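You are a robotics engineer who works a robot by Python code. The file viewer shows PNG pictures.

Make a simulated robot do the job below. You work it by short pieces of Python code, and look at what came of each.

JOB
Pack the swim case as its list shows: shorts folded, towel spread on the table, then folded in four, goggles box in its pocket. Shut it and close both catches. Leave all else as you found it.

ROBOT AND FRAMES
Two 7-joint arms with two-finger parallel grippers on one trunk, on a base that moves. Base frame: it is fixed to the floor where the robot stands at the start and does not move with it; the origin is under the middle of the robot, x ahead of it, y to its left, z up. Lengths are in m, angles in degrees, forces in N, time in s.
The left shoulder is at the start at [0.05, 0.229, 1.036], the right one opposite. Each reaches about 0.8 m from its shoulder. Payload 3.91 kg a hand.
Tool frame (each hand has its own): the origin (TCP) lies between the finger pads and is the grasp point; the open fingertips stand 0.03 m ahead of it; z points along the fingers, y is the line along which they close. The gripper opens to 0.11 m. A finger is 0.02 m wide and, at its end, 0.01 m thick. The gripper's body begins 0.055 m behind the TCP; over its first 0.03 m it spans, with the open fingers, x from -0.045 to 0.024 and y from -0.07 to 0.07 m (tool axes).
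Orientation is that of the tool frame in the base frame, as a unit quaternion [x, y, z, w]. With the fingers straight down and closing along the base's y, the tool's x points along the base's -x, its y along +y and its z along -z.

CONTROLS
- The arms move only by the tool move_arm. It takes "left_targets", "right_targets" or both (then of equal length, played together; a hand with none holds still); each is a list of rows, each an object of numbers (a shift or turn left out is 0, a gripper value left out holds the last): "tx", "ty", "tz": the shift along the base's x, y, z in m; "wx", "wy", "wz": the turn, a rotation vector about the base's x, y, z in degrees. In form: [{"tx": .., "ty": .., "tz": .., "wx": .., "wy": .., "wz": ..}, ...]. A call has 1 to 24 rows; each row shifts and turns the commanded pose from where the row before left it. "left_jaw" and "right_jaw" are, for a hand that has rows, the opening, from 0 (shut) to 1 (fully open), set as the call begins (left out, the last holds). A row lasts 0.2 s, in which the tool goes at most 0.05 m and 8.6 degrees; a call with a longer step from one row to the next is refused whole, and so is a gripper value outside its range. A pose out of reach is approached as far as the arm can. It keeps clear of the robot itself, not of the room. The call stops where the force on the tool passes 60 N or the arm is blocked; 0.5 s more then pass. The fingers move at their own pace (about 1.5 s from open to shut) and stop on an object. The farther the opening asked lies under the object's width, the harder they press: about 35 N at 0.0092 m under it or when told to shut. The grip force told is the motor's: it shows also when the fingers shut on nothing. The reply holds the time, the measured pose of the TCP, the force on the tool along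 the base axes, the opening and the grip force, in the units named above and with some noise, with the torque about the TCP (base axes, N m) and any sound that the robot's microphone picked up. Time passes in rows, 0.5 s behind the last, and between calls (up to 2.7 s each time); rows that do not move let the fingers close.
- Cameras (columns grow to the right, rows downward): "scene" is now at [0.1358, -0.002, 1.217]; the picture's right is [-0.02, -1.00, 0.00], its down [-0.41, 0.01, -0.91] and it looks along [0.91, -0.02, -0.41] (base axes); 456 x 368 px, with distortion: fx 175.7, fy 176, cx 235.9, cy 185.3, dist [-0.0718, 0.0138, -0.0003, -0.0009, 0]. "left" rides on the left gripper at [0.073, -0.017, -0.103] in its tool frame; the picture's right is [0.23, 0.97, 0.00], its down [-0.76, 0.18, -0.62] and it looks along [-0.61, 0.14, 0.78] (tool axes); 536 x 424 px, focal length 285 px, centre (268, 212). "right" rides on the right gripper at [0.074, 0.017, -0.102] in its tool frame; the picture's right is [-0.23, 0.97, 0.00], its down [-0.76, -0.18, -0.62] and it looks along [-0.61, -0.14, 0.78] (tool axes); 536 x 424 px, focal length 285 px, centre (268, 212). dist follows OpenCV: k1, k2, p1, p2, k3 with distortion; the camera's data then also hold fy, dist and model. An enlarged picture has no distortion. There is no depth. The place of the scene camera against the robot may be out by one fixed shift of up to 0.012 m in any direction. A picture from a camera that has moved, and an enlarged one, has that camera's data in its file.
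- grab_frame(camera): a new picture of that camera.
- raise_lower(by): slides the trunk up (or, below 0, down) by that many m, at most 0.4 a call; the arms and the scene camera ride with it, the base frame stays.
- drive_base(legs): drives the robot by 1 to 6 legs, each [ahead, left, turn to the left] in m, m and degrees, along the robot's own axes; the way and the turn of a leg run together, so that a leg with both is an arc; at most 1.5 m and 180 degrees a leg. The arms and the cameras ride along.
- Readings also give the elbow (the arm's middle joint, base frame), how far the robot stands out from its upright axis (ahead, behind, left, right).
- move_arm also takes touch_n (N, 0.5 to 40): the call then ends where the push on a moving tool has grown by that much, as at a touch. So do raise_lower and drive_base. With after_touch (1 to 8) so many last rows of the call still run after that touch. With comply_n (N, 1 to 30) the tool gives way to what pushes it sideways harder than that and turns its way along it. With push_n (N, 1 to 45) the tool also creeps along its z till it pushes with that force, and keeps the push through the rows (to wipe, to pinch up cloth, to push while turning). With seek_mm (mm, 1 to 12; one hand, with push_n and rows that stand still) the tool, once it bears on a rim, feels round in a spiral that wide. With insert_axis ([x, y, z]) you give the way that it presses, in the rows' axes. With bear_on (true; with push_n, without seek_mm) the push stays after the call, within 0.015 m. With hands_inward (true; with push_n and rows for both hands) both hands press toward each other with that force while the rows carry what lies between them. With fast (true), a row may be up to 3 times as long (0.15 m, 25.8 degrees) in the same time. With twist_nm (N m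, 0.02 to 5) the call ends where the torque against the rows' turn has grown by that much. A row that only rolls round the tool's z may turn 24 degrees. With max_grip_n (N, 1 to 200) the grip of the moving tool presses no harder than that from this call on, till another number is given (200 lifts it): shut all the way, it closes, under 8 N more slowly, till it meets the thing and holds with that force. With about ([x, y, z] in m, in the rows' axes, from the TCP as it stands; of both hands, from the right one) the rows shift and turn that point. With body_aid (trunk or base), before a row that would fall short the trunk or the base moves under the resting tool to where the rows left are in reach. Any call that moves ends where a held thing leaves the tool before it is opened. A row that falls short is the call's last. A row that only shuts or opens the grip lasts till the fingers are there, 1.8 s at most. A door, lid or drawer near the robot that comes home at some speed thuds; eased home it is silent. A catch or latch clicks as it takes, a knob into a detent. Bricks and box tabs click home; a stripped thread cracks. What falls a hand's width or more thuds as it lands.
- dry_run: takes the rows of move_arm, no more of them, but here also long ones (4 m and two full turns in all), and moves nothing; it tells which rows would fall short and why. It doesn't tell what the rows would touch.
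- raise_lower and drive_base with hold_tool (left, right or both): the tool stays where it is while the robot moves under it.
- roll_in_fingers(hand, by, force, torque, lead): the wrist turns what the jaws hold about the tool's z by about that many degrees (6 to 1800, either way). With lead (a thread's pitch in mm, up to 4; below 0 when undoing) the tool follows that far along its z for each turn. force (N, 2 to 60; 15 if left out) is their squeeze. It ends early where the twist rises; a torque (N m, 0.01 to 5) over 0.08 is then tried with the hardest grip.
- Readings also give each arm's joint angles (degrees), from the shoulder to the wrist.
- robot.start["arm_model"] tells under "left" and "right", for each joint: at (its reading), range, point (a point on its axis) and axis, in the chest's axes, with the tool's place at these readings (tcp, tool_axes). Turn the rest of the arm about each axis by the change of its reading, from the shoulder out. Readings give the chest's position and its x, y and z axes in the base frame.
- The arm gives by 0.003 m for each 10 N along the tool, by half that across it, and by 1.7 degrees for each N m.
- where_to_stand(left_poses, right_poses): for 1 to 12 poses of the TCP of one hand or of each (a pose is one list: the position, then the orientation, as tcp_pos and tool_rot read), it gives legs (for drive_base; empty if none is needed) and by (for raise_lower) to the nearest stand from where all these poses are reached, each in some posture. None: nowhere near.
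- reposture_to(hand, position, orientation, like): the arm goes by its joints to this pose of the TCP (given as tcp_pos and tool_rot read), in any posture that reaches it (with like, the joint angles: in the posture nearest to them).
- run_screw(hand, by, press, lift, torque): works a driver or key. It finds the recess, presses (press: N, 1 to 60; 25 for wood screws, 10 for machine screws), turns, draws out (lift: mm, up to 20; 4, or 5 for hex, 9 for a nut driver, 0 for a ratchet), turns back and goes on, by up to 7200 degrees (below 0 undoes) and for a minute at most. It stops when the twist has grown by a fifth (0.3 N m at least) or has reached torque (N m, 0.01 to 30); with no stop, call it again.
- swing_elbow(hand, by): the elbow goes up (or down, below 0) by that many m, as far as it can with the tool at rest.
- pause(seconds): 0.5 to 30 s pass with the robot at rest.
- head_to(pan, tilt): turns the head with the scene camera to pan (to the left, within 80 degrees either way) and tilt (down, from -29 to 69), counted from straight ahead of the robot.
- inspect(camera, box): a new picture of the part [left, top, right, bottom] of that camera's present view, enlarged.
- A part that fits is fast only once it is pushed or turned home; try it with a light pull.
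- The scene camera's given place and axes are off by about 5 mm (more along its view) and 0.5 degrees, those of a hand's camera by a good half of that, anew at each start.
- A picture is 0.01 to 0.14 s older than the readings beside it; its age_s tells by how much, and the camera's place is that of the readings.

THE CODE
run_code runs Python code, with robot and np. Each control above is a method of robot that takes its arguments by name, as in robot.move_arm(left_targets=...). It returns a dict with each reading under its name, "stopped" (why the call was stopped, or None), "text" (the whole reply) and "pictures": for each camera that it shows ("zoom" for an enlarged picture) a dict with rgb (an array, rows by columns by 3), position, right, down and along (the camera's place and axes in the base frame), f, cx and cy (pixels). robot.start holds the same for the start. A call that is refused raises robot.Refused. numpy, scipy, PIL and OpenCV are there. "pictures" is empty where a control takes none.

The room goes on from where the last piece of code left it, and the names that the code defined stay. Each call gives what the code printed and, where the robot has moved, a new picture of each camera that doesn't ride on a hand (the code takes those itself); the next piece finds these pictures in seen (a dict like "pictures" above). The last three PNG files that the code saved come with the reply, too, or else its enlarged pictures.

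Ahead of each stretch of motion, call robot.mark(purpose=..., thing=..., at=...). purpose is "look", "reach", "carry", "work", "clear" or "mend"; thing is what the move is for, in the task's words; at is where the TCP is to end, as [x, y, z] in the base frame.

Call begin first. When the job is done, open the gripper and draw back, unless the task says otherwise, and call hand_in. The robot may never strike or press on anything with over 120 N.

Request:
begin()

```text
The code runs in /workdir/runs/start0.
time: 0.0
left_tcp_pos: [0.5085, 0.2029, 0.9798]
left_tool_rot: [-0.003, 1.0, -0.002, -0.003]
left_force: [0.0, 0.0, 0.0]
left_wrist_torque: [0.0, 0.0, 0.0]
left_grip_width: 0.1099
left_gripper_force: 0.0
left_joint angles: [111.8, 37.9, -98.4, 84.2, -73.1, 97.0, -133.6]
left_elbow: [0.2899, 0.404, 1.129]
right_tcp_pos: [0.3671, -0.1944, 1.0294]
right_tool_rot: [-0.003, 1.0, 0.002, 0.001]
right_force: [0.0, 0.0, 0.0]
right_wrist_torque: [0.0, 0.0, 0.0]
right_grip_width: 0.1099
right_gripper_force: 0.1
right_joint angles: [130.1, 49.5, -102.1, 113.7, -59.0, 96.8, -117.0]
right_elbow: [0.2179, -0.452, 1.172]
trunk travel left (down, up): [-0.256, 0.247]
robot x, y, heading: [-0.0017, -0.0034, -0.1]
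stands out: [0.56, 0.3, 0.47, 0.52]
chest position: [0.0, -0.0001, 1.0361]
chest axes: [[1.0, 0.0, 0.0], [0.0, 1.0, 0.0], [0.0, 0.0, 1.0]]
head pan, tilt: [-1.1, 24.2]
at 0 s; pictures: scene
```

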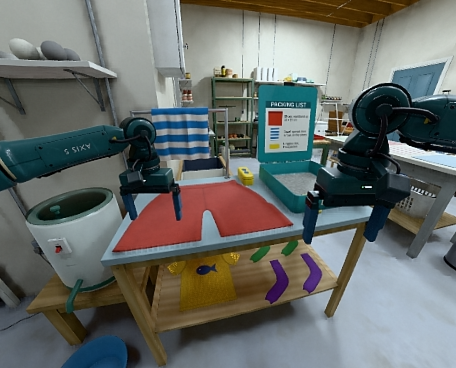

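```python
from PIL import Image
import cv2
print(robot.start.keys())
def save(p,name):
    Image.fromarray(p['rgb']).save(name)
r=robot.inspect(camera='scene',box=[250,80,330,170]); save(r['pictures']['zoom'],'a.png')
print({k:(v if k!='rgb' else v.shape) for k,v in r['pictures']['zoom'].items()})
r=robot.inspect(camera='scene',box=[100,90,350,290]); save(r['pictures']['zoom'],'b.png')
r=robot.inspect(camera='scene',box=[225,140,345,230]); save(r['pictures']['zoom'],'c.png')
print(robot.start['arm_model'])
```

```text
dict_keys(['stopped', 'text', 'time', 'left_tcp_pos', 'left_tool_rot', 'left_force', 'left_wrist_torque', 'left_grip_width', 'left_gripper_force', 'left_joint angles', 'left_elbow', 'right_tcp_pos', 'right_tool_rot', 'right_force', 'right_wrist_torque', 'right_grip_width', 'right_gripper_force', 'right_joint angles', 'right_elbow', 'trunk travel left (down, up)', 'robot x, y, heading', 'stands out', 'chest position', 'chest axes', 'head pan, tilt', 'pictures', 'arm_model'])
{'position': array([ 0.1358, -0.002 ,  1.217 ]), 'right': array([-0.0185, -0.9998,  0.    ]), 'down': array([-0.4098,  0.0076, -0.9122]), 'along': array([ 0.912 , -0.0169, -0.4098]), 'f': 691.1, 'cx': 6.4, 'cy': 432.5, 'age_s': 0.101, 'rgb': (373, 456, 3)}
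{'left': {'at': [111.75, 37.89, -98.37, 84.17, -73.15, 96.97, -133.63], 'range': [[-66.0, 170.0], [-23.0, 147.0], [-147.0, 147.0], [2.0, 144.0], [-164.0, 164.0], [-115.0, 115.0], [-172.0, 172.0]], 'point': [[0.05, 0.1646, 0.0], [0.05, 0.229, 0.0], [0.1182, 0.2861, 0.0272], [0.2896, 0.4038, 0.0925], [0.3691, 0.349, 0.1095], [0.5098, 0.2033, 0.1339], [0.5095, 0.2032, 0.0789]], 'axis': [[0.0, -1.0, 0.0], [-0.3706, 0.0, 0.9288], [-0.733, -0.6142, -0.2924], [0.2836, 0.1148, -0.952], [-0.6896, 0.7143, -0.1193], [0.72, 0.694, -0.0063], [0.006, 0.0028, 1.0]], 'slides': [False, False, False, False, False, False, False], 'tcp': [0.5086, 0.2028, -0.0561], 'tool_axes': [[-1.0, -0.0056, 0.006], [-0.0056, 1.0, -0.0028], [-0.006, -0.0028, -1.0]]}, 'right': {'at': [130.09, 49.54, -102.14, 113.65, -59.02, 96.84, -117.04], 'range': [[-66.0, 170.0], [-23.0, 147.0], [-147.0, 147.0], [2.0, 144.0], [-164.0, 164.0], [-115.0, 115.0], [-172.0, 172.0]], 'point': [[0.05, -0.1646, 0.0], [0.05, -0.229, 0.0], [0.0962, -0.2998, 0.0389], [0.218, -0.4522, 0.1359], [0.2756, -0.3759, 0.158], [0.3666, -0.1951, 0.1832], [0.3667, -0.1949, 0.1282]], 'axis': [[0.0, -1.0, 0.0], [0.644, 0.0, -0.7651], [0.4965, -0.7608, 0.4179], [-0.5072, 0.1365, 0.851], [0.4461, 0.8864, 0.1237], [-0.8933, 0.4495, 0.0005], [0.0016, 0.0044, -1.0]], 'slides': [False, False, False, False, False, False, False], 'tcp': [0.3669, -0.1943, -0.0068], 'tool_axes': [[-1.0, -0.0058, -0.0017], [-0.0058, 1.0, 0.0043], [0.0016, 0.0044, -1.0]]}}
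at 0 s; pictures: a.png, b.png, c.png
```

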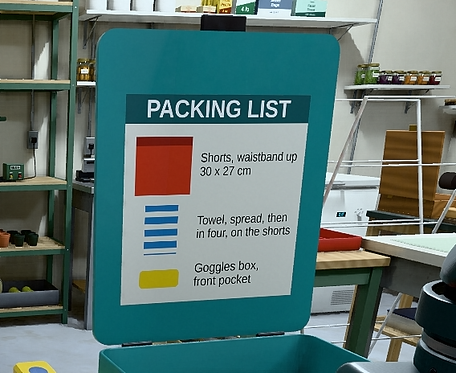

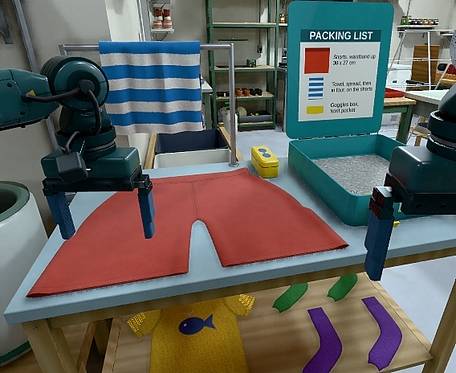

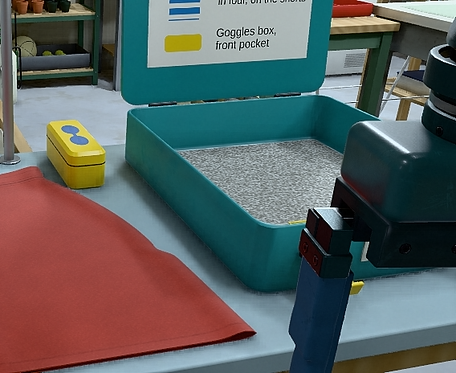

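```python
P0={}
for c,n in (('left','a.png'),('right','b.png')):
    r=robot.grab_frame(camera=c); p=r['pictures'][c]; P0[c]=p; save(p,n)
    print({k:(v if k!='rgb' else v.shape) for k,v in p.items()})
r=robot.grab_frame(camera='scene');P0['scene']=r['pictures']['scene']
print({k:(v if k!='rgb' else v.shape) for k,v in P0['scene'].items()})
r=robot.inspect(camera='scene',box=[262,98,312,155]); save(r['pictures']['zoom'],'c.png')
```

```text
{'position': array([0.4353, 0.1853, 1.0831]), 'right': array([-2.329e-01,  9.725e-01,  3.000e-04]), 'down': array([0.7641, 0.1829, 0.6187]), 'along': array([ 0.6016,  0.1443, -0.7857]), 'f': 285.1, 'cx': 268.0, 'cy': 212.0, 'age_s': 0.111, 'rgb': (424, 536, 3)}
{'position': array([ 0.2932, -0.1771,  1.1314]), 'right': array([0.2211, 0.9752, 0.0064]), 'down': array([ 0.7615, -0.1767,  0.6236]), 'along': array([ 0.6093, -0.133 , -0.7818]), 'f': 285.1, 'cx': 268.0, 'cy': 212.0, 'age_s': 0.112, 'rgb': (424, 536, 3)}
{'position': array([ 0.1358, -0.002 ,  1.217 ]), 'right': array([-0.0185, -0.9998,  0.    ]), 'down': array([-0.4098,  0.0076, -0.9122]), 'along': array([ 0.912 , -0.0169, -0.4098]), 'f': 175.7, 'cx': 235.9, 'cy': 185.3, 'fy': 176.0, 'dist': array([-0.0718,  0.0138, -0.0003, -0.0009,  0.    ]), 'model': 'radial', 'age_s': 0.101, 'rgb': (368, 456, 3)}
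at 0 s; pictures: a.png, b.png, c.png
```

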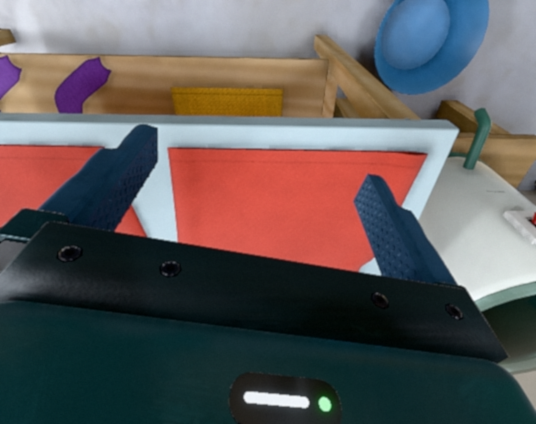

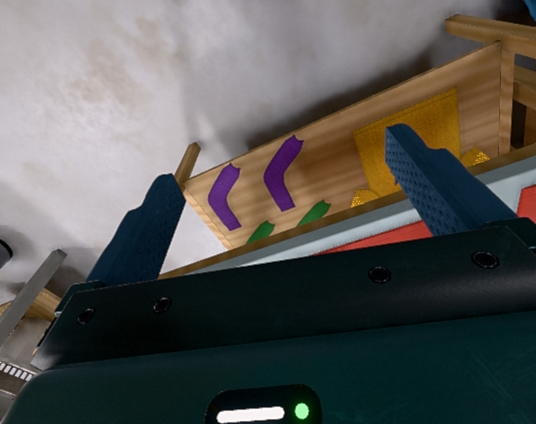

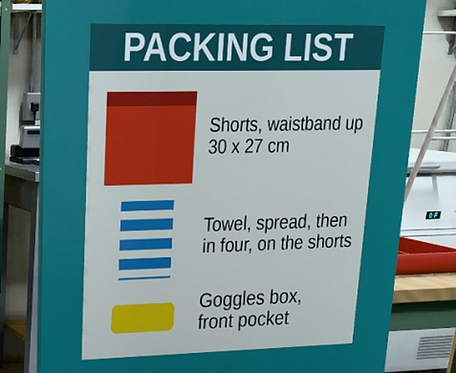

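```python
def zoom(cam,box,name=None):
    r=robot.inspect(camera=cam,box=[float(b) for b in box]); p=r['pictures']['zoom']
    if name: save(p,name)
    return p
def ray(p,u,v):
    if 'dist' in p and p['dist'] is not None:
        K=np.array([[p['f'],0,p['cx']],[0,p.get('fy',p['f']),p['cy']],[0,0,1]])
        x,y=cv2.undistortPointsIter(np.array([[[u,v]]],float),K,np.array(p['dist'],float),None,None,(3,100,1e-9))[0,0]
    else:
        x=(u-p['cx'])/p['f']; y=(v-p['cy'])/p['f']
    d=np.array(p['along'])+x*np.array(p['right'])+y*np.array(p['down'])
    return np.array(p['position'],float),d/np.linalg.norm(d)
def onz(p,u,v,z):
    o,d=ray(p,u,v); return o+d*(z-o[2])/d[2]
def tri(*obs):
    A=np.zeros((3,3));b=np.zeros(3);R=[]
    for p,u,v in obs:
        o,d=ray(p,u,v);M=np.eye(3)-np.outer(d,d);A+=M;b+=M@o;R.append((o,M))
    X=np.linalg.solve(A,b)
    return X,[round(float(np.linalg.norm(M@(X-o))),4) for o,M in R]
def proj(p,X):
    X=np.array(X,float)-p['position']
    x=X@p['right']/(X@p['along']);y=X@p['down']/(X@p['along'])
    if 'dist' in p:
        k1,k2,p1,p2,k3=p['dist'];r2=x*x+y*y;s=1+k1*r2+k2*r2*r2+k3*r2**3
        x,y=x*s+2*p1*x*y+p2*(r2+2*x*x),y*s+p1*(r2+2*y*y)+2*p2*x*y
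        return np.array([p['cx']+p['f']*x,p['cy']+p['fy']*y])
    return np.array([p['cx']+p['f']*x,p['cy']+p['f']*y])
np.set_printoptions(precision=4,suppress=True)
def big(p,name,s=2,grid=True):
    im=cv2.resize(p['rgb'],None,fx=s,fy=s,interpolation=cv2.INTER_CUBIC)
    if grid:
        for u in range(0,p['rgb'].shape[1],50):
            x=int((u+.5)*s);cv2.line(im,(x,0),(x,8),(255,255,0),1);cv2.putText(im,str(u),(x+2,18),0,0.4,(255,255,0),1)
        for v in range(0,p['rgb'].shape[0],50):
            y=int((v+.5)*s);cv2.line(im,(0,y),(8,y),(255,255,0),1);cv2.putText(im,str(v),(10,y+4),0,0.4,(255,255,0),1)
    Image.fromarray(im).save(name)
Z1=zoom('scene',[95,175,225,280]);big(Z1,'a.png')
Z2=zoom('scene',[195,160,325,265]);big(Z2,'b.png')
Z3=zoom('scene',[135,95,255,195]);big(Z3,'c.png')
```

```text
at 0 s; pictures: a.png, b.png, c.png
```

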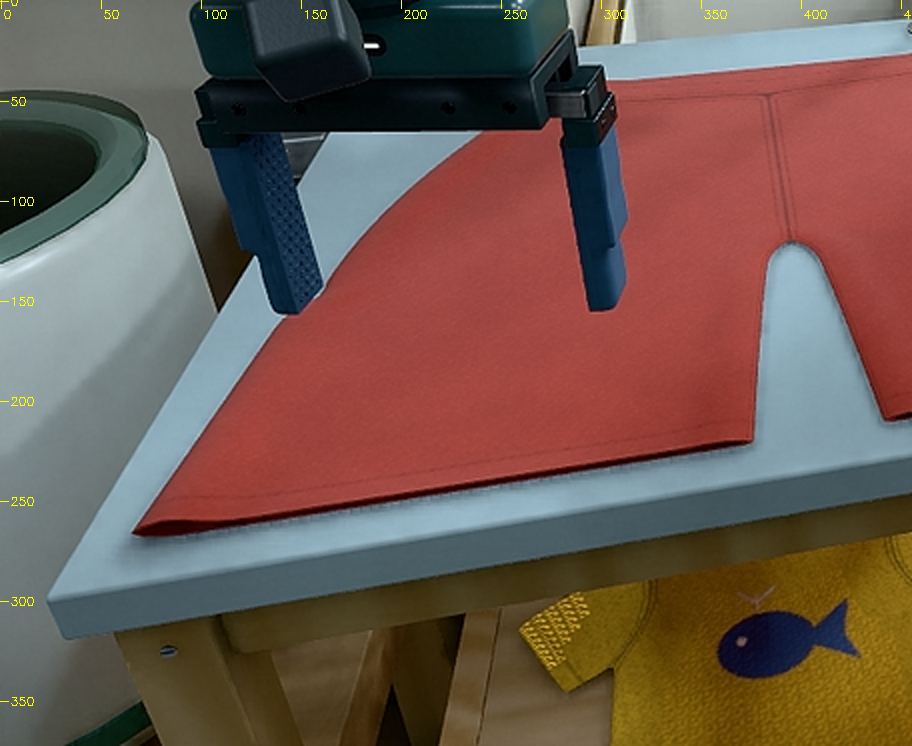

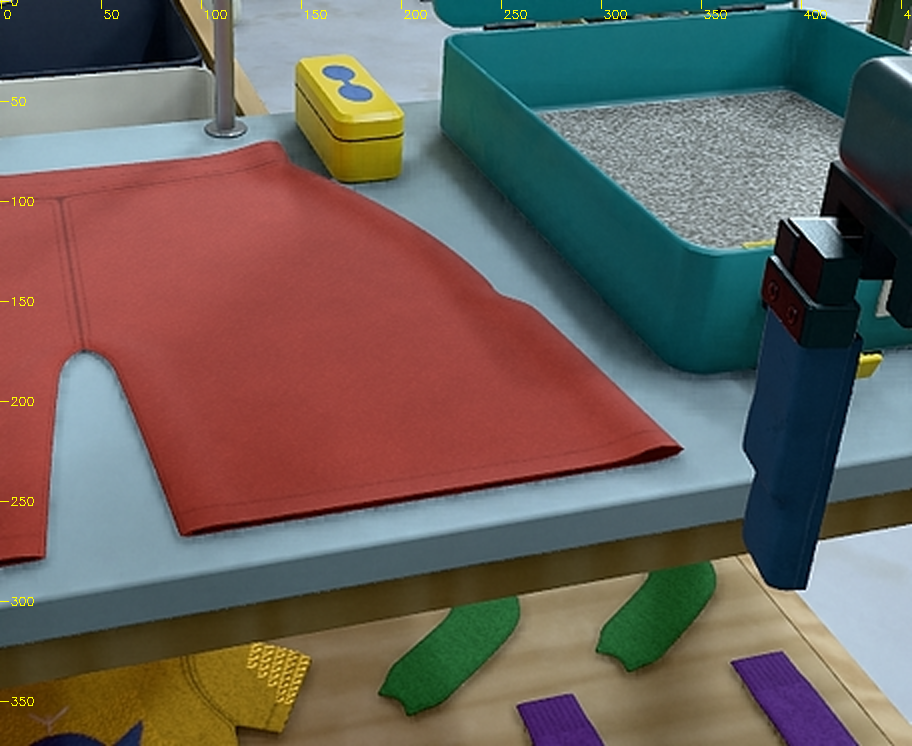

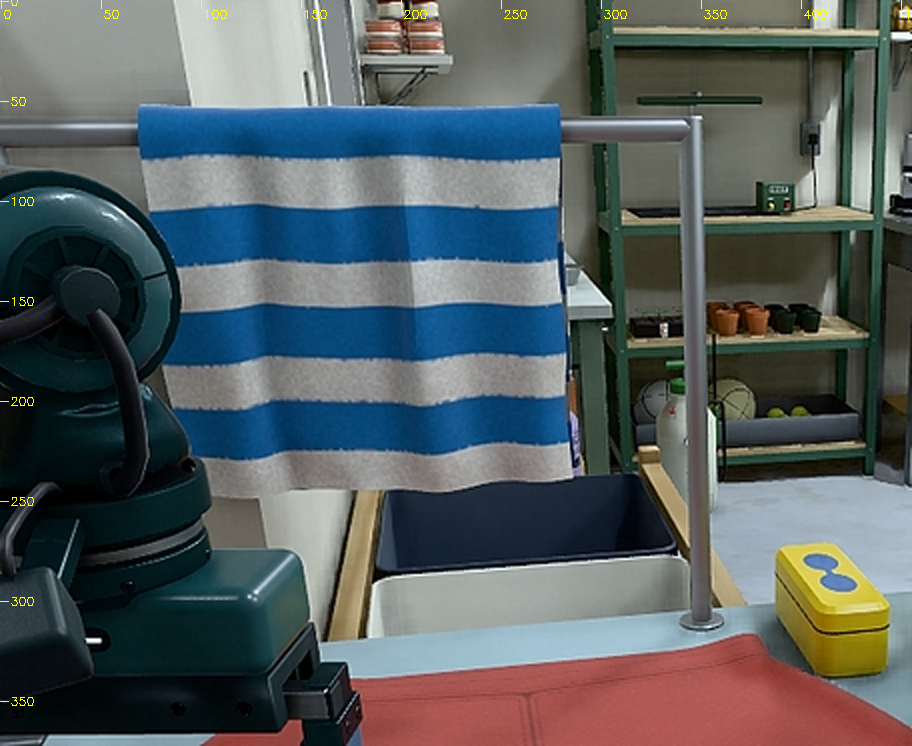

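```python
L=P0['left']
print(tri((Z1,24,299),(L,458,129)))
print(tri((Z1,66.5,266),(L,427,154)))
print(tri((Z1,376,220),(L,168,148)))
print(tri((Z1,442,209),(L,102,147)))
big(L,'a.png')
big(P0['scene'],'b.png',3)
```

```text
(array([0.497 , 0.3866, 0.8179]), [0.0014, 0.0014])
(array([0.5247, 0.3668, 0.826 ]), [0.0015, 0.0015])
(array([0.5927, 0.1101, 0.8071]), [0.0055, 0.0055])
(array([0.6074, 0.0433, 0.8075]), [0.0049, 0.0049])
at 0 s; pictures: a.png, b.png
```

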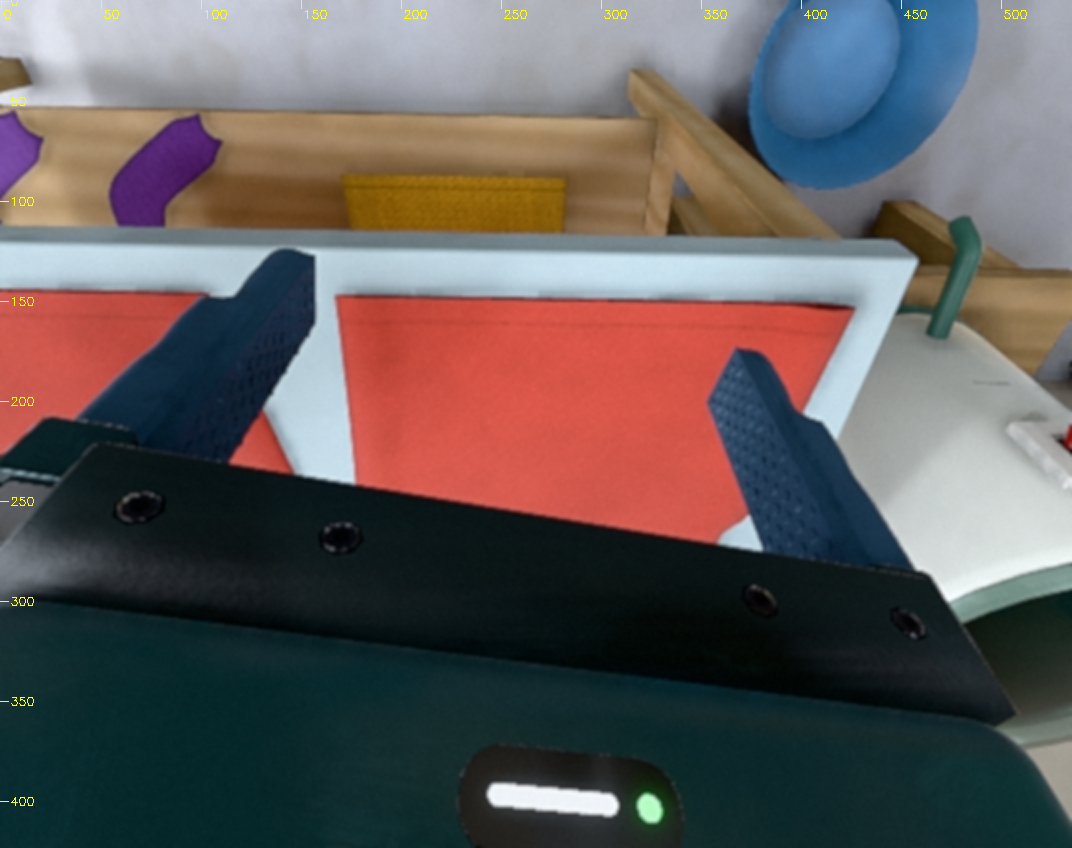

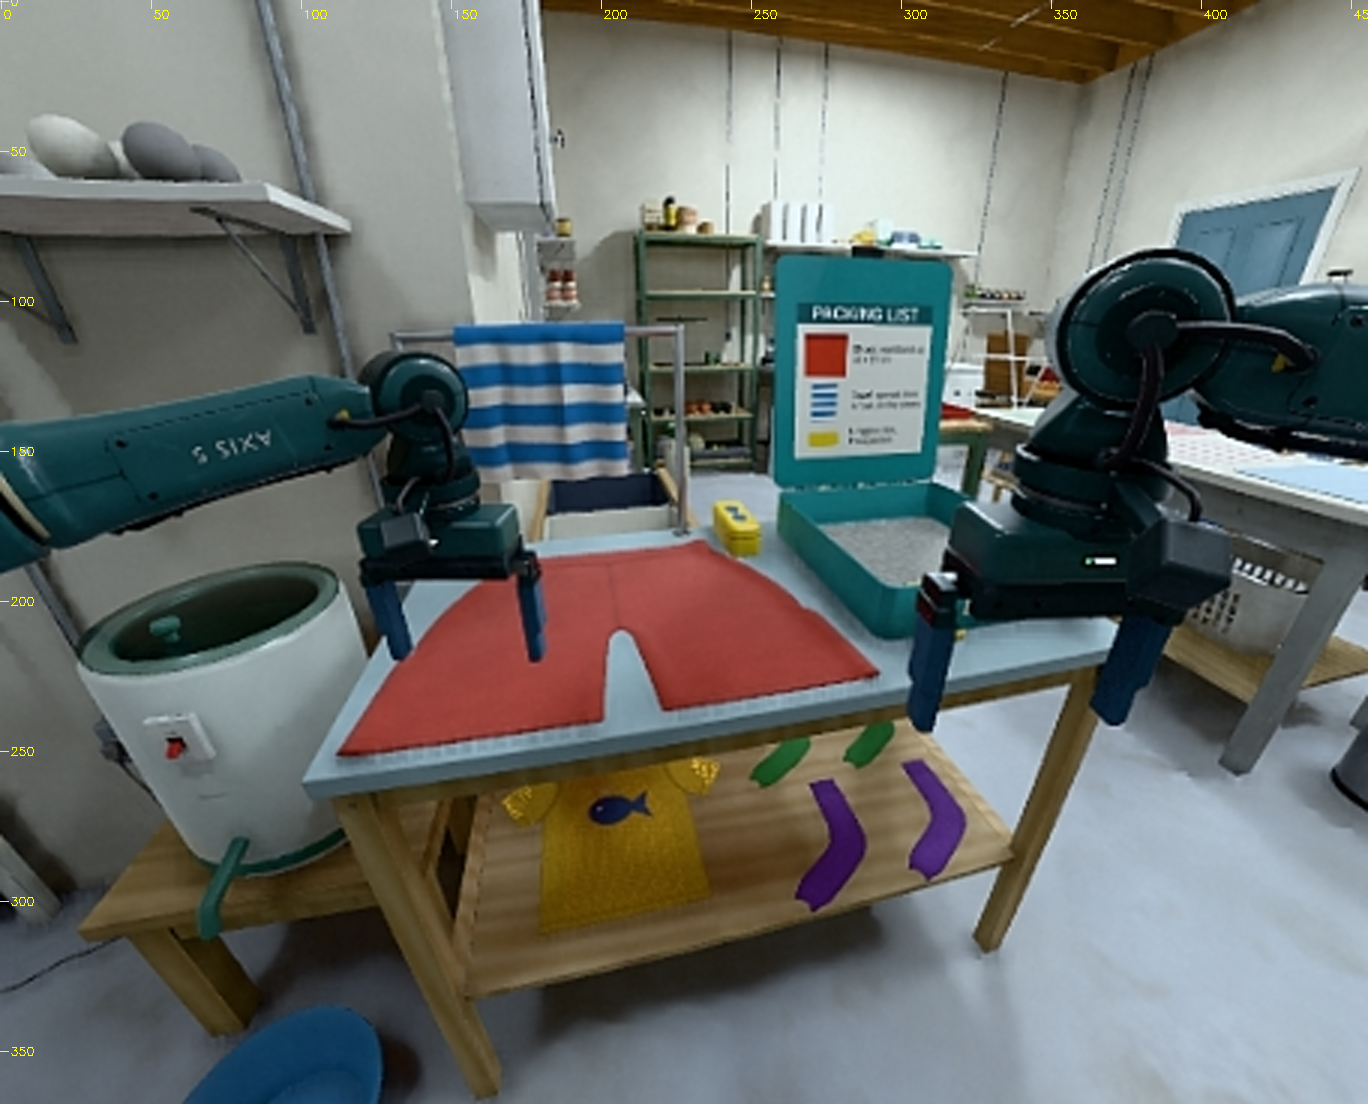

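```python
for zt in (0.81,0.82):
    print('zt',zt)
    for n,(p,u,v) in dict(tableFL=(Z1,24,299),tableF2=(Z1,455,224),tableF3=(Z2,455,226),tableLback=(Z1,165,66),tableBack=(Z2,10,68),tableBack2=(Z2,215,50),
        hemLo=(Z1,66.5,266),hemLi=(Z1,376,220),hemRi=(Z2,91,267),hemRo=(Z2,341,225),crotch=(Z2,42,175),waistR=(Z2,139,71),waistMid=(Z2,29,85),
        post=(Z2,113,65),boxFL=(Z2,170,91),boxFR=(Z2,201,88),boxBL=(Z2,148,60),caseFL=(Z2,350,186),caseBL=(Z2,221,64)).items():
        print(n,onz(p,u,v,zt))
    print('L',onz(L,458,129,zt),onz(L,427,154,zt),onz(L,168,148,zt),onz(L,102,147,zt),onz(L,0,122,zt))
```

```text
zt 0.81
tableFL [0.5037 0.3923 0.81  ]
tableF2 [0.5885 0.0264 0.81  ]
tableF3 [ 0.6692 -0.3569  0.81  ]
tableLback [0.9464 0.4905 0.81  ]
tableBack [1.142  0.2174 0.81  ]
tableBack2 [ 1.228  -0.1648  0.81  ]
hemLo [0.5403 0.3799 0.81  ]
hemLi [0.5957 0.1065 0.81  ]
hemRi [0.6101 0.04   0.81  ]
hemRo [ 0.6733 -0.2319  0.81  ]
crotch [0.782  0.1118 0.81  ]
waistR [ 1.1235 -0.0153  0.81  ]
waistMid [1.0649 0.1714 0.81  ]
post [1.1531 0.0318 0.81  ]
boxFL [ 1.0359 -0.0653  0.81  ]
boxFR [ 1.0471 -0.1178  0.81  ]
boxBL [ 1.177  -0.0329  0.81  ]
caseFL [ 0.75   -0.2678  0.81  ]
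caseBL [ 1.1544 -0.1662  0.81  ]
L [0.4986 0.3944 0.81  ] [0.5301 0.3799 0.81  ] [0.5864 0.115  0.81  ] [0.6012 0.0487 0.81  ] [ 0.5965 -0.045   0.81  ]
zt 0.82
tableFL [0.4947 0.3826 0.82  ]
tableF2 [0.5774 0.0257 0.82  ]
tableF3 [ 0.6561 -0.3482  0.82  ]
tableLback [0.9264 0.4784 0.82  ]
tableBack [1.1173 0.212  0.82  ]
tableBack2 [ 1.2012 -0.1608  0.82  ]
hemLo [0.5303 0.3705 0.82  ]
hemLi [0.5844 0.1038 0.82  ]
hemRi [0.5985 0.039  0.82  ]
hemRo [ 0.6601 -0.2263  0.82  ]
crotch [0.7661 0.109  0.82  ]
waistR [ 1.0992 -0.015   0.82  ]
waistMid [1.0421 0.1671 0.82  ]
post [1.1281 0.031  0.82  ]
boxFL [ 1.0138 -0.0637  0.82  ]
boxFR [ 1.0247 -0.1149  0.82  ]
boxBL [ 1.1514 -0.0321  0.82  ]
caseFL [ 0.7349 -0.2613  0.82  ]
caseBL [ 1.1294 -0.1622  0.82  ]
L [0.4963 0.3867 0.82  ] [0.5266 0.3728 0.82  ] [0.5809 0.1176 0.82  ] [0.5951 0.0537 0.82  ] [ 0.5906 -0.0366  0.82  ]
at 0 s; pictures: none, as the robot has not moved
```

```python
robot.mark(purpose='look',thing='room for the base at the table',at=[0.367,-0.194,1.029])
r=robot.head_to(pan=0,tilt=62)
print(r['text'])
r=robot.grab_frame(camera='scene');S1=r['pictures']['scene'];big(S1,'a.png',3)
print({k:(v if k!='rgb' else v.shape) for k,v in S1.items()})
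```

```text
time: 1.4
left_tcp_pos: [0.5086, 0.2029, 0.9798]
left_tool_rot: [-0.003, 1.0, -0.002, -0.003]
left_force: [0.0, 0.0, -0.1]
left_wrist_torque: [0.0, 0.0, 0.0]
left_grip_width: 0.1099
left_gripper_force: 0.0
left_joint angles: [111.8, 37.9, -98.4, 84.2, -73.1, 97.0, -133.6]
left_elbow: [0.2899, 0.404, 1.129]
right_tcp_pos: [0.3671, -0.1944, 1.0294]
right_tool_rot: [-0.003, 1.0, 0.002, 0.001]
right_force: [0.0, 0.0, -0.1]
right_wrist_torque: [0.0, 0.0, 0.0]
right_grip_width: 0.1099
right_gripper_force: 0.1
right_joint angles: [130.1, 49.5, -102.1, 113.7, -59.0, 96.8, -117.0]
right_elbow: [0.2179, -0.452, 1.172]
trunk travel left (down, up): [-0.256, 0.247]
robot x, y, heading: [-0.0017, -0.0034, -0.1]
stands out: [0.56, 0.3, 0.47, 0.52]
chest position: [0.0, -0.0001, 1.0361]
chest axes: [[1.0, 0.0, 0.0], [0.0, 1.0, 0.0], [0.0, 0.0, 1.0]]
head pan, tilt: [0.1, 61.9]
{'position': array([0.101 , 0.    , 1.1561]), 'right': array([ 0.0012, -1.    ,  0.    ]), 'down': array([-0.8824, -0.001 , -0.4704]), 'along': array([ 0.4704,  0.0005, -0.8824]), 'f': 175.7, 'cx': 235.9, 'cy': 185.3, 'fy': 176.0, 'dist': array([-0.0718,  0.0138, -0.0003, -0.0009,  0.    ]), 'model': 'radial', 'age_s': 0.109, 'rgb': (368, 456, 3)}
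at 1 s; pictures: scene, a.png
```

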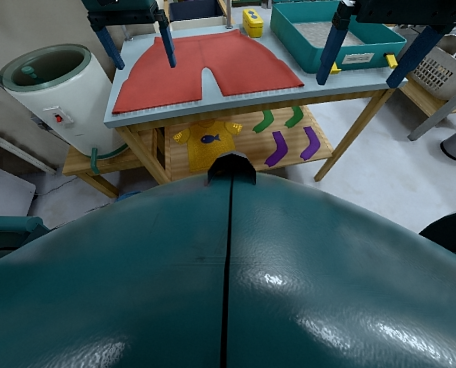

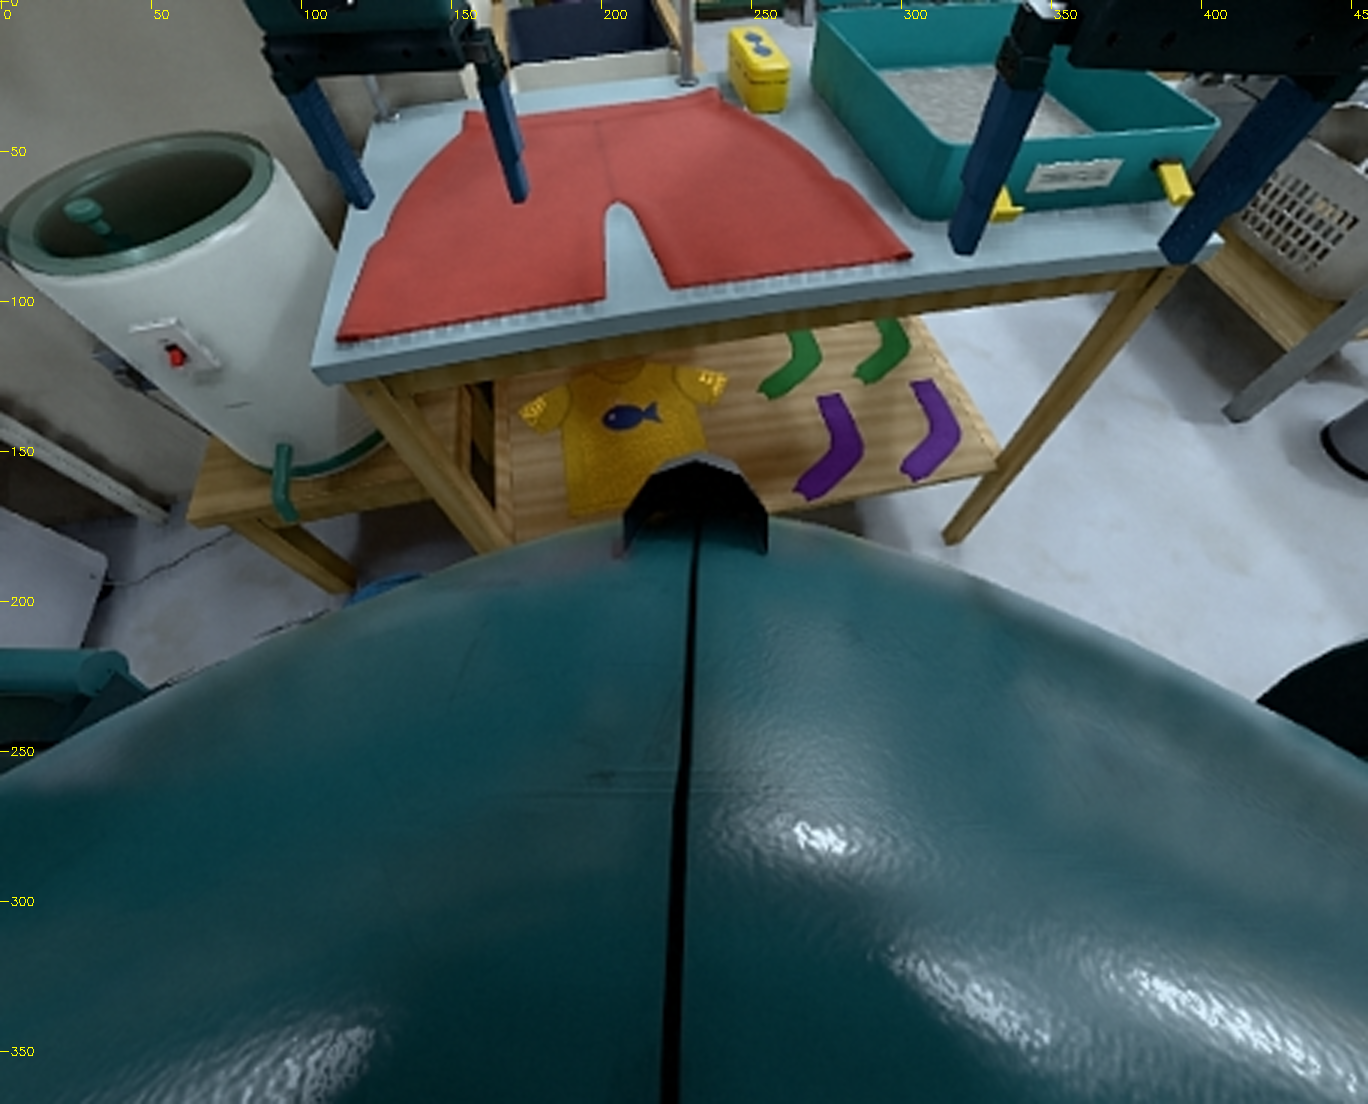

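```python
Z4=zoom('scene',[300,10,420,100]);big(Z4,'a.png')
Z5=zoom('scene',[95,15,225,130]);big(Z5,'b.png')
Z6=zoom('scene',[195,0,325,110]);big(Z6,'c.png')
```

```text
at 1 s; pictures: a.png, b.png, c.png
```

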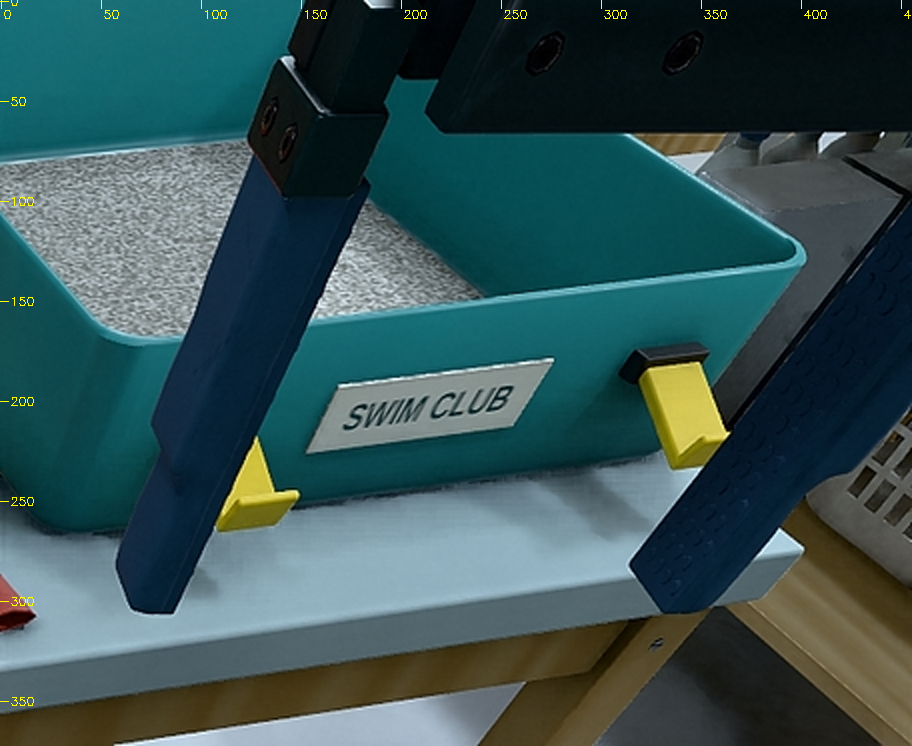

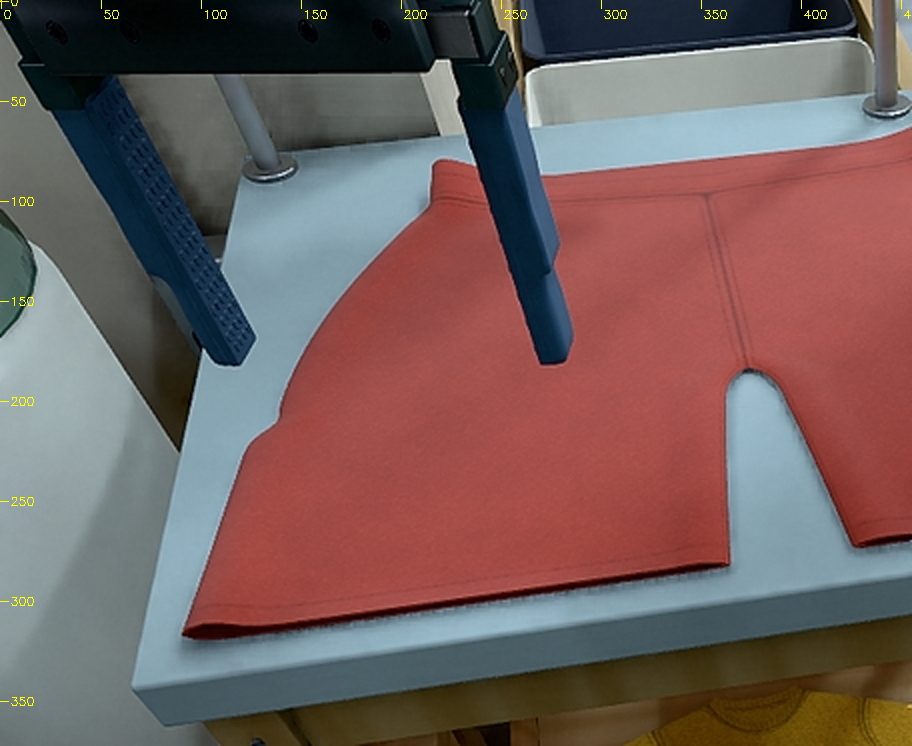

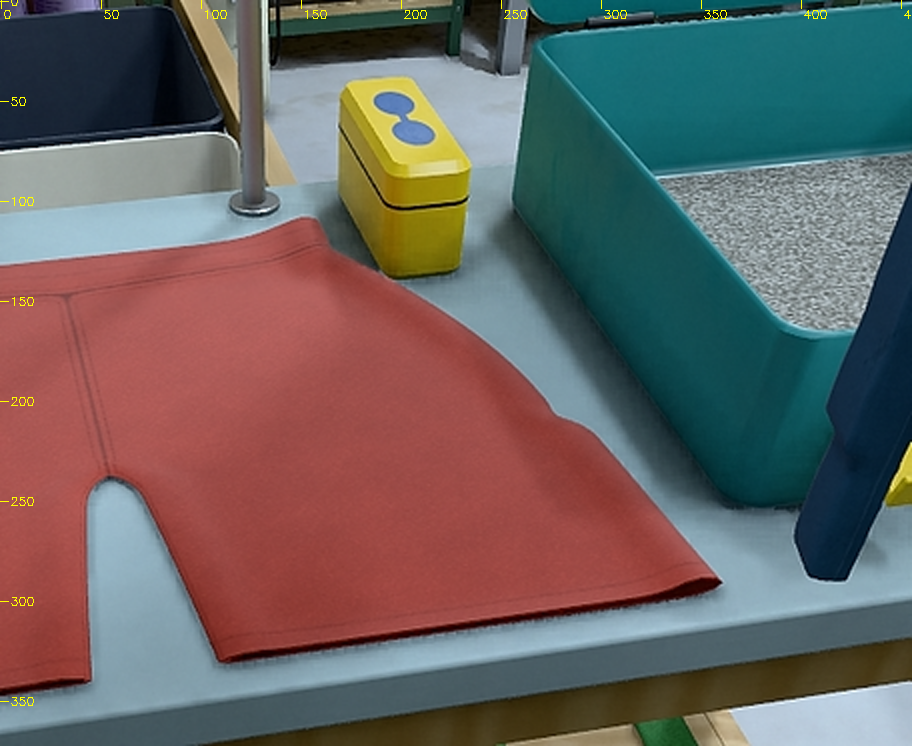

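```python
from scipy.spatial.transform import Rotation as Rot
for x in (0.6,0.7,0.8,0.9,1.0):
    r=robot.where_to_stand(left_poses=[[x,0.2,0.85,0,1,0,0]])
    print(x,r['text'])
```

```text
0.6 legs: [[0.075, 0.0, 0.0]]
by: 0.0
0.7 legs: [[0.225, 0.0, 0.0]]
by: 0.0
0.8 legs: [[0.3, 0.0, 0.0]]
by: 0.0
0.9 legs: [[0.3, 0.0, 0.0], [0.0, 0.0, -15.0]]
by: 0.0
1.0 legs: [[0.3, 0.0, 0.0], [0.0, 0.0, -60.0]]
by: 0.0
at 1 s; pictures: scene
```

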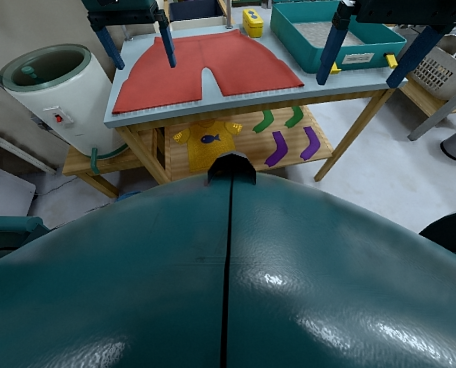

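```python
ZT=0.82
TH=np.radians(12.4); A=np.array([np.cos(TH),np.sin(TH),0]); B=np.array([-np.sin(TH),np.cos(TH),0]); O=np.array([0.495,0.384,0])
def W(a,b,z): return O+a*A+b*B+np.array([0,0,z])
def T(X): X=np.array(X,float)-O; return np.array([X@A,X@B,X[2]])
def projN(p,X):
    X=X-p['position'];d=X@p['along'];x=X@p['right']/d;y=X@p['down']/d
    if 'dist' in p:
        k1,k2,p1,p2,k3=p['dist'];r2=x*x+y*y;s=1+k1*r2+k2*r2*r2+k3*r2**3
        x,y=x*s+2*p1*x*y+p2*(r2+2*x*x),y*s+p1*(r2+2*y*y)+2*p2*x*y
    u=p['cx']+p['f']*x;v=p['cy']+p.get('fy',p['f'])*y
    u=np.where(d>0,u,-1e3)
    return u,v
def ortho(ps,name,z=None,ar=(-0.1,0.7),br=(0.08,-1.12),res=0.001):
    z=ZT if z is None else z
    aa=np.arange(ar[1],ar[0],-res);bb=np.arange(br[0],br[1],-res)
    Bb,Aa=np.meshgrid(bb,aa)
    X=O+Aa[...,None]*A+Bb[...,None]*B+np.array([0,0,z])
    out=np.zeros(Aa.shape+(3,),np.uint8)
    for p in ps:
        u,v=projN(p,X);h,w=p['rgb'].shape[:2]
        m=(u>=0)&(u<=w-1)&(v>=0)&(v<=h-1)
        im=cv2.remap(p['rgb'],u.astype(np.float32),v.astype(np.float32),cv2.INTER_CUBIC)
        out[m]=im[m]
    ov=out.copy()
    st=0.05
    for a in np.arange(np.ceil(ar[0]/st)*st,ar[1],st):
        y=int(round((ar[1]-a)/res));cv2.line(ov,(0,y),(out.shape[1],y),(255,255,255),1)
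    for b in np.arange(np.ceil(br[1]/st)*st,br[0],st):
        x=int(round((br[0]-b)/res));cv2.line(ov,(x,0),(x,out.shape[0]),(255,255,255),1)
    out=cv2.addWeighted(out,0.75,ov,0.25,0)
    for a in np.arange(np.ceil(ar[0]/st)*st,ar[1],st):
        y=int(round((ar[1]-a)/res));cv2.putText(out,'%.2f'%a,(0,y+4),0,0.4,(255,255,0),1)
    for b in np.arange(np.ceil(br[1]/st)*st,br[0],st):
        x=int(round((br[0]-b)/res));cv2.putText(out,'%.2f'%b,(x-20,12),0,0.38,(255,255,0),1)
    Image.fromarray(out).save(name)
ortho([S1,Z4,Z5,Z6],'a.png')
def quat(Rm): return list(Rot.from_matrix(Rm).as_quat())
Rdown=np.array([[-1,0,0],[0,1,0],[0,0,-1.]])
RT=Rot.from_euler('z',TH).as_matrix()
for a in (0.2,0.25,0.3,0.33,0.36,0.39,0.42,0.45,0.5):
    q=quat(RT@Rdown)
    r=robot.where_to_stand(left_poses=[list(W(a,-0.1,0.85))+q],right_poses=[list(W(a,-0.55,0.85))+q])
    print(a,r['text'].replace('\n',' '))
```

```text
0.2 legs: [[0.3, 0.0, 0.0]] by: 0.0
0.25 legs: [[0.3, 0.0, 0.0], [0.0, 0.0, 15.0]] by: 0.0
0.3 legs: [[0.3, 0.0, 0.0], [0.0, 0.0, 15.0]] by: 0.0
0.33 legs: [[0.3, 0.0, 0.0], [0.0, 0.0, 15.0]] by: 0.0
0.36 legs: None by: None
0.39 legs: None by: None
0.42 legs: None by: None
0.45 legs: None by: None
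0.5 legs: None by: None
at 1 s; pictures: scene, a.png
```

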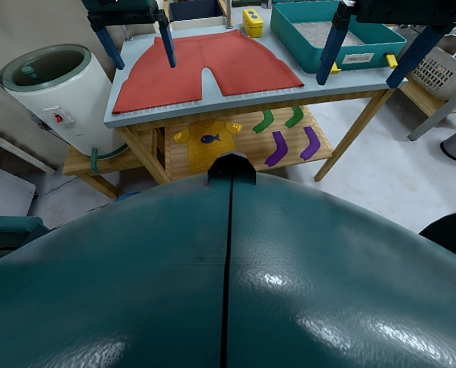

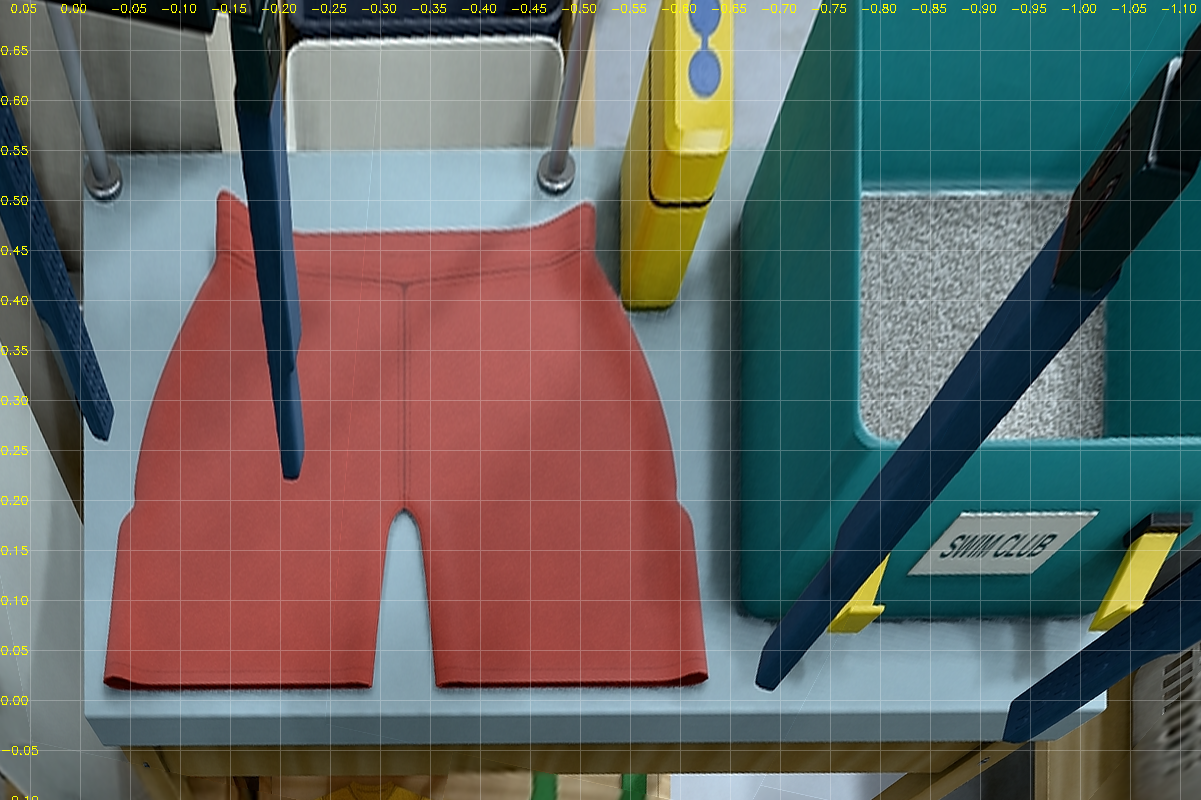

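```python
from scipy.optimize import least_squares
AM=robot.start['arm_model']
def fk(h,q):
    m=AM[h];R=np.eye(3);t=np.zeros(3);pts=[]
    for i in range(7):
        p=np.array(m['point'][i]);ax=np.array(m['axis'][i]);ax=ax/np.linalg.norm(ax)
        pts.append(R@p+t)
        Ri=Rot.from_rotvec(ax*np.radians(q[i]-m['at'][i])).as_matrix()
        t=t+R@(p-Ri@p);R=R@Ri
    Rt=R@np.array(m['tool_axes']).T
    return R@np.array(m['tcp'])+t,Rt,np.array(pts)
print(fk('left',AM['left']['at'])[:2])
print(Rot.from_quat(robot.start['left_tool_rot']).as_matrix())
# measures
print('box top front', [T(onz(Z6,215,86,z)) for z in (0.87,0.88,0.89,0.9)])
print('box bottom front', T(onz(Z6,195,138,ZT)),T(onz(Z6,229,135,ZT)), 'back', T(onz(Z6,170,97,ZT)))
def ona(p,u,v,a):
    o,d=ray(p,u,v);return T(o+d*((a-(o-O)@A)/(d@A)))
def onb(p,u,v,b):
    o,d=ray(p,u,v);return T(o+d*((b-(o-O)@B)/(d@B)))
print('box top',ona(Z6,198,82,0.392),ona(Z6,232,80,0.392))
print('case rim front',ona(Z4,70,170,0.082),ona(Z4,395,131,0.082))
print('catch',ona(Z4,335,178,0.075))
print('towel',[ona(Z3,u,v,0.515) for u,v in((69,53),(279,52),(104,248),(286,239))])
print('rail',ona(Z3,347,64,0.525),ona(Z3,310,58,0.525),ona(Z3,310,70,0.525))
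Z7=zoom('scene',[120,0,250,60])
S0=P0['scene']
print('lid top',ona(S0,258.5,85,0.53),ona(S0,317,87,0.53),ona(S0,289,83,0.53))
print('shelf front',[T(onz(S0,155,331,z)) for z in (0.2,0.25,0.3)],[T(onz(S0,335,287,z)) for z in (0.2,0.25,0.3)])
print('legs',T(onz(S0,165,365,0)),T(onz(S0,329,317,0)))
print('basin',T(onz(S0,127,352,0.1)),T(onz(S0,105,336,0.1)),T(onz(S0,62,366,0.1)))
print('stool legs',T(onz(S0,75,345,0)))
```

```text
(array([ 0.5086,  0.2028, -0.0561]), array([[-1.    , -0.0056, -0.006 ],
       [-0.0056,  1.    , -0.0028],
       [ 0.006 , -0.0028, -1.    ]]))
[[-1.    -0.006 -0.006]
 [-0.006  1.    -0.004]
 [ 0.006 -0.004 -1.   ]]
box top front [array([ 0.3998, -0.5686,  0.87  ]), array([ 0.3694, -0.5589,  0.88  ]), array([ 0.3391, -0.5491,  0.89  ]), array([ 0.3088, -0.5394,  0.9   ])]
box bottom front [ 0.3942 -0.5445  0.82  ] [ 0.3928 -0.5924  0.82  ] back [ 0.5282 -0.5413  0.82  ]
box top [ 0.392  -0.5431  0.8779] [ 0.392  -0.5882  0.8768]
case rim front [ 0.082  -0.672   0.9016] [ 0.082  -1.0012  0.9032]
catch [ 0.075  -0.9613  0.8725]
towel [array([ 0.515 , -0.1186,  1.2173]), array([ 0.515 , -0.384 ,  1.2186]), array([ 0.515 , -0.1172,  0.9617]), array([ 0.515 , -0.3775,  0.9583])]
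rail [ 0.525  -0.4795  1.2032] [ 0.525  -0.4273  1.211 ] [ 0.525  -0.4266  1.1956]
lid top [ 0.53   -0.6507  1.3255] [ 0.53   -1.0028  1.3309] [ 0.53   -0.8241  1.3421]
shelf front [array([ 0.1119, -0.0095,  0.2   ]), array([ 0.0851, -0.0237,  0.25  ]), array([ 0.0583, -0.038 ,  0.3   ])] [array([ 0.103 , -1.0713,  0.2   ]), array([ 0.0766, -1.0334,  0.25  ]), array([ 0.0502, -0.9955,  0.3   ])]
legs [ 0.0381 -0.029   0.    ] [ 0.0381 -1.0339  0.    ]
basin [0.0927 0.1456 0.1   ] [0.1934 0.2862 0.1   ] [0.1003 0.4385 0.1   ]
stool legs [0.235  0.4913 0.    ]
at 1 s; pictures: 034_zoom.png
```

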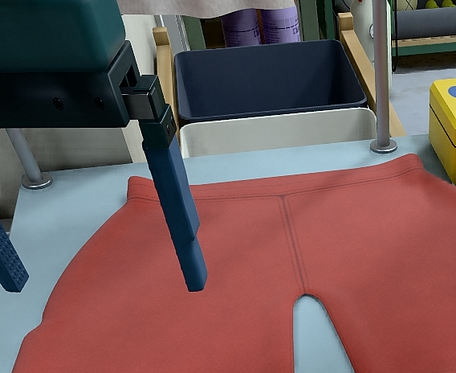

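```python
X,e=tri((S1,58,118),(L,535,220));print('switch',T(X),e)
X,e=tri((S1,97,172),(L,466,168));print('hose end',T(X),e)
for z in (0.75,0.8,0.85,0.9):
    print(z,'rim',T(onz(S1,88,62,z)),T(onz(S1,40,90,z)),T(onz(S1,3,80,z)),T(onz(S1,65,44,z)),'|',T(onz(L,476,308,z)),T(onz(L,535,282,z)))
def Rtool(az=0,tilt=0,lean=0,roll=0):
    # in table frame: tilt leans fingers toward azimuth az; lean>0 leans fingers to the left; roll about tool z
    R=Rot.from_euler('z',az,degrees=True)*Rot.from_euler('x',lean,degrees=True)*Rot.from_euler('y',-tilt,degrees=True)
    return RT@R.as_matrix()@Rdown@Rot.from_euler('z',roll,degrees=True).as_matrix()
def ik(h,P,R,stand,q0=None,w=0.02):
    a0,b0,hd,zc=stand
    Rb=RT@Rot.from_euler('z',hd,degrees=True).as_matrix();c=W(a0,b0,zc)
    Pl=Rb.T@(P-c);Rl=Rb.T@R
    rg=np.array(AM[h]['range']);q0=np.array(AM[h]['at'] if q0 is None else q0,float)
    q0=np.clip(q0,rg[:,0]+3.1,rg[:,1]-3.1)
    def f(q):
        p,Rr,pts=fk(h,q)
        return np.r_[(p-Pl)*100,Rot.from_matrix(Rr@Rl.T).as_rotvec()*20,(q-q0)*w*0.05]
    s=least_squares(f,q0,bounds=(rg[:,0]+3,rg[:,1]-3))
    p,Rr,pts=fk(h,s.x)
    return s.x.round(0),round(float(np.linalg.norm(p-Pl)),4),round(float(np.degrees(np.linalg.norm(Rot.from_matrix(Rr@Rl.T).as_rotvec()))),1),pts[3].round(2),pts[5].round(2)
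def tipP(a,b,z,R): return W(a,b,z)-0.03*R[:,2]
for st in [(-0.275,-0.33,30,1.10),(-0.275,-0.33,20,1.10)]:
    R=Rtool(0,35);print(st,ik('right',tipP(0.435,-0.155,0.82,R),R,st))
    R=Rtool(0,0);print(ik('left',tipP(0.05,-0.05,0.82,R),R,st))
for st in [(-0.275,-0.66,30,1.10),(-0.275,-0.72,30,1.10)]:
    R=Rtool(0,35,20);print(st,ik('right',tipP(0.435,-0.49,0.84,R),R,st))
    R=Rtool(0,0,0);print(ik('left',tipP(0.05,-0.60,0.84,R),R,st))
```

```text
switch [0.1942 0.2684 0.7197] [0.0005, 0.0005]
hose end [0.4729 0.6419 0.0327] [0.0125, 0.0125]
0.75 rim [0.5346 0.2029 0.75  ] [0.3561 0.363  0.75  ] [0.4792 0.5571 0.75  ] [0.7767 0.3742 0.75  ] | [0.4008 0.2494 0.75  ] [0.3165 0.3191 0.75  ]
0.8 rim [0.4113 0.1421 0.8   ] [0.2547 0.2826 0.8   ] [0.3627 0.4528 0.8   ] [0.6235 0.2924 0.8   ] | [0.3255 0.1847 0.8   ] [0.2538 0.244  0.8   ]
0.85 rim [0.2879 0.0814 0.85  ] [0.1534 0.2021 0.85  ] [0.2462 0.3484 0.85  ] [0.4703 0.2106 0.85  ] | [0.2502 0.1201 0.85  ] [0.1912 0.1689 0.85  ]
0.9 rim [0.1646 0.0207 0.9   ] [0.052  0.1217 0.9   ] [0.1296 0.2441 0.9   ] [0.3172 0.1287 0.9   ] | [0.1749 0.0555 0.9   ] [0.1285 0.0938 0.9   ]
(-0.275, -0.33, 30, 1.1) (array([  94.,   14., -123.,   55., -105.,   57.,  -96.]), 0.0, 0.0, array([ 0.36, -0.29,  0.01]), array([ 0.59, -0.14, -0.1 ]))
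(array([  94.,   28., -105.,  105.,  -90.,   76., -134.]), 0.0, 0.0, array([0.33, 0.36, 0.01]), array([ 0.42,  0.08, -0.06]))
(-0.275, -0.33, 20, 1.1) (array([  89.,   -7., -125.,   30.,  -93.,   54., -112.]), 0.0, 0.0, array([ 0.36, -0.18, -0.02]), array([ 0.61, -0.04, -0.1 ]))
(array([  95.,   42., -107.,  114.,  -93.,   76., -128.]), 0.0, 0.0, array([0.29, 0.42, 0.01]), array([ 0.4 ,  0.15, -0.06]))
(-0.275, -0.66, 30, 1.1) (array([  93.,   30., -112.,   71., -118.,   47.,  -83.]), 0.0, 0.0, array([ 0.33, -0.37,  0.  ]), array([ 0.56, -0.2 , -0.09]))
(array([  95.,   -5., -101.,   98.,  -87.,   78., -107.]), 0.0, 0.0, array([0.36, 0.18, 0.02]), array([ 0.31, -0.11, -0.04]))
(-0.275, -0.72, 30, 1.1) (array([  93.,   17., -116.,   58., -110.,   45.,  -86.]), 0.0, 0.0, array([ 0.35, -0.3 ,  0.01]), array([ 0.59, -0.15, -0.09]))
(array([  95.,    5., -102.,  103.,  -88.,   78., -113.]), 0.0, 0.0, array([0.36, 0.24, 0.02]), array([ 0.34, -0.06, -0.04]))
at 1 s; pictures: none, as the robot has not moved
```

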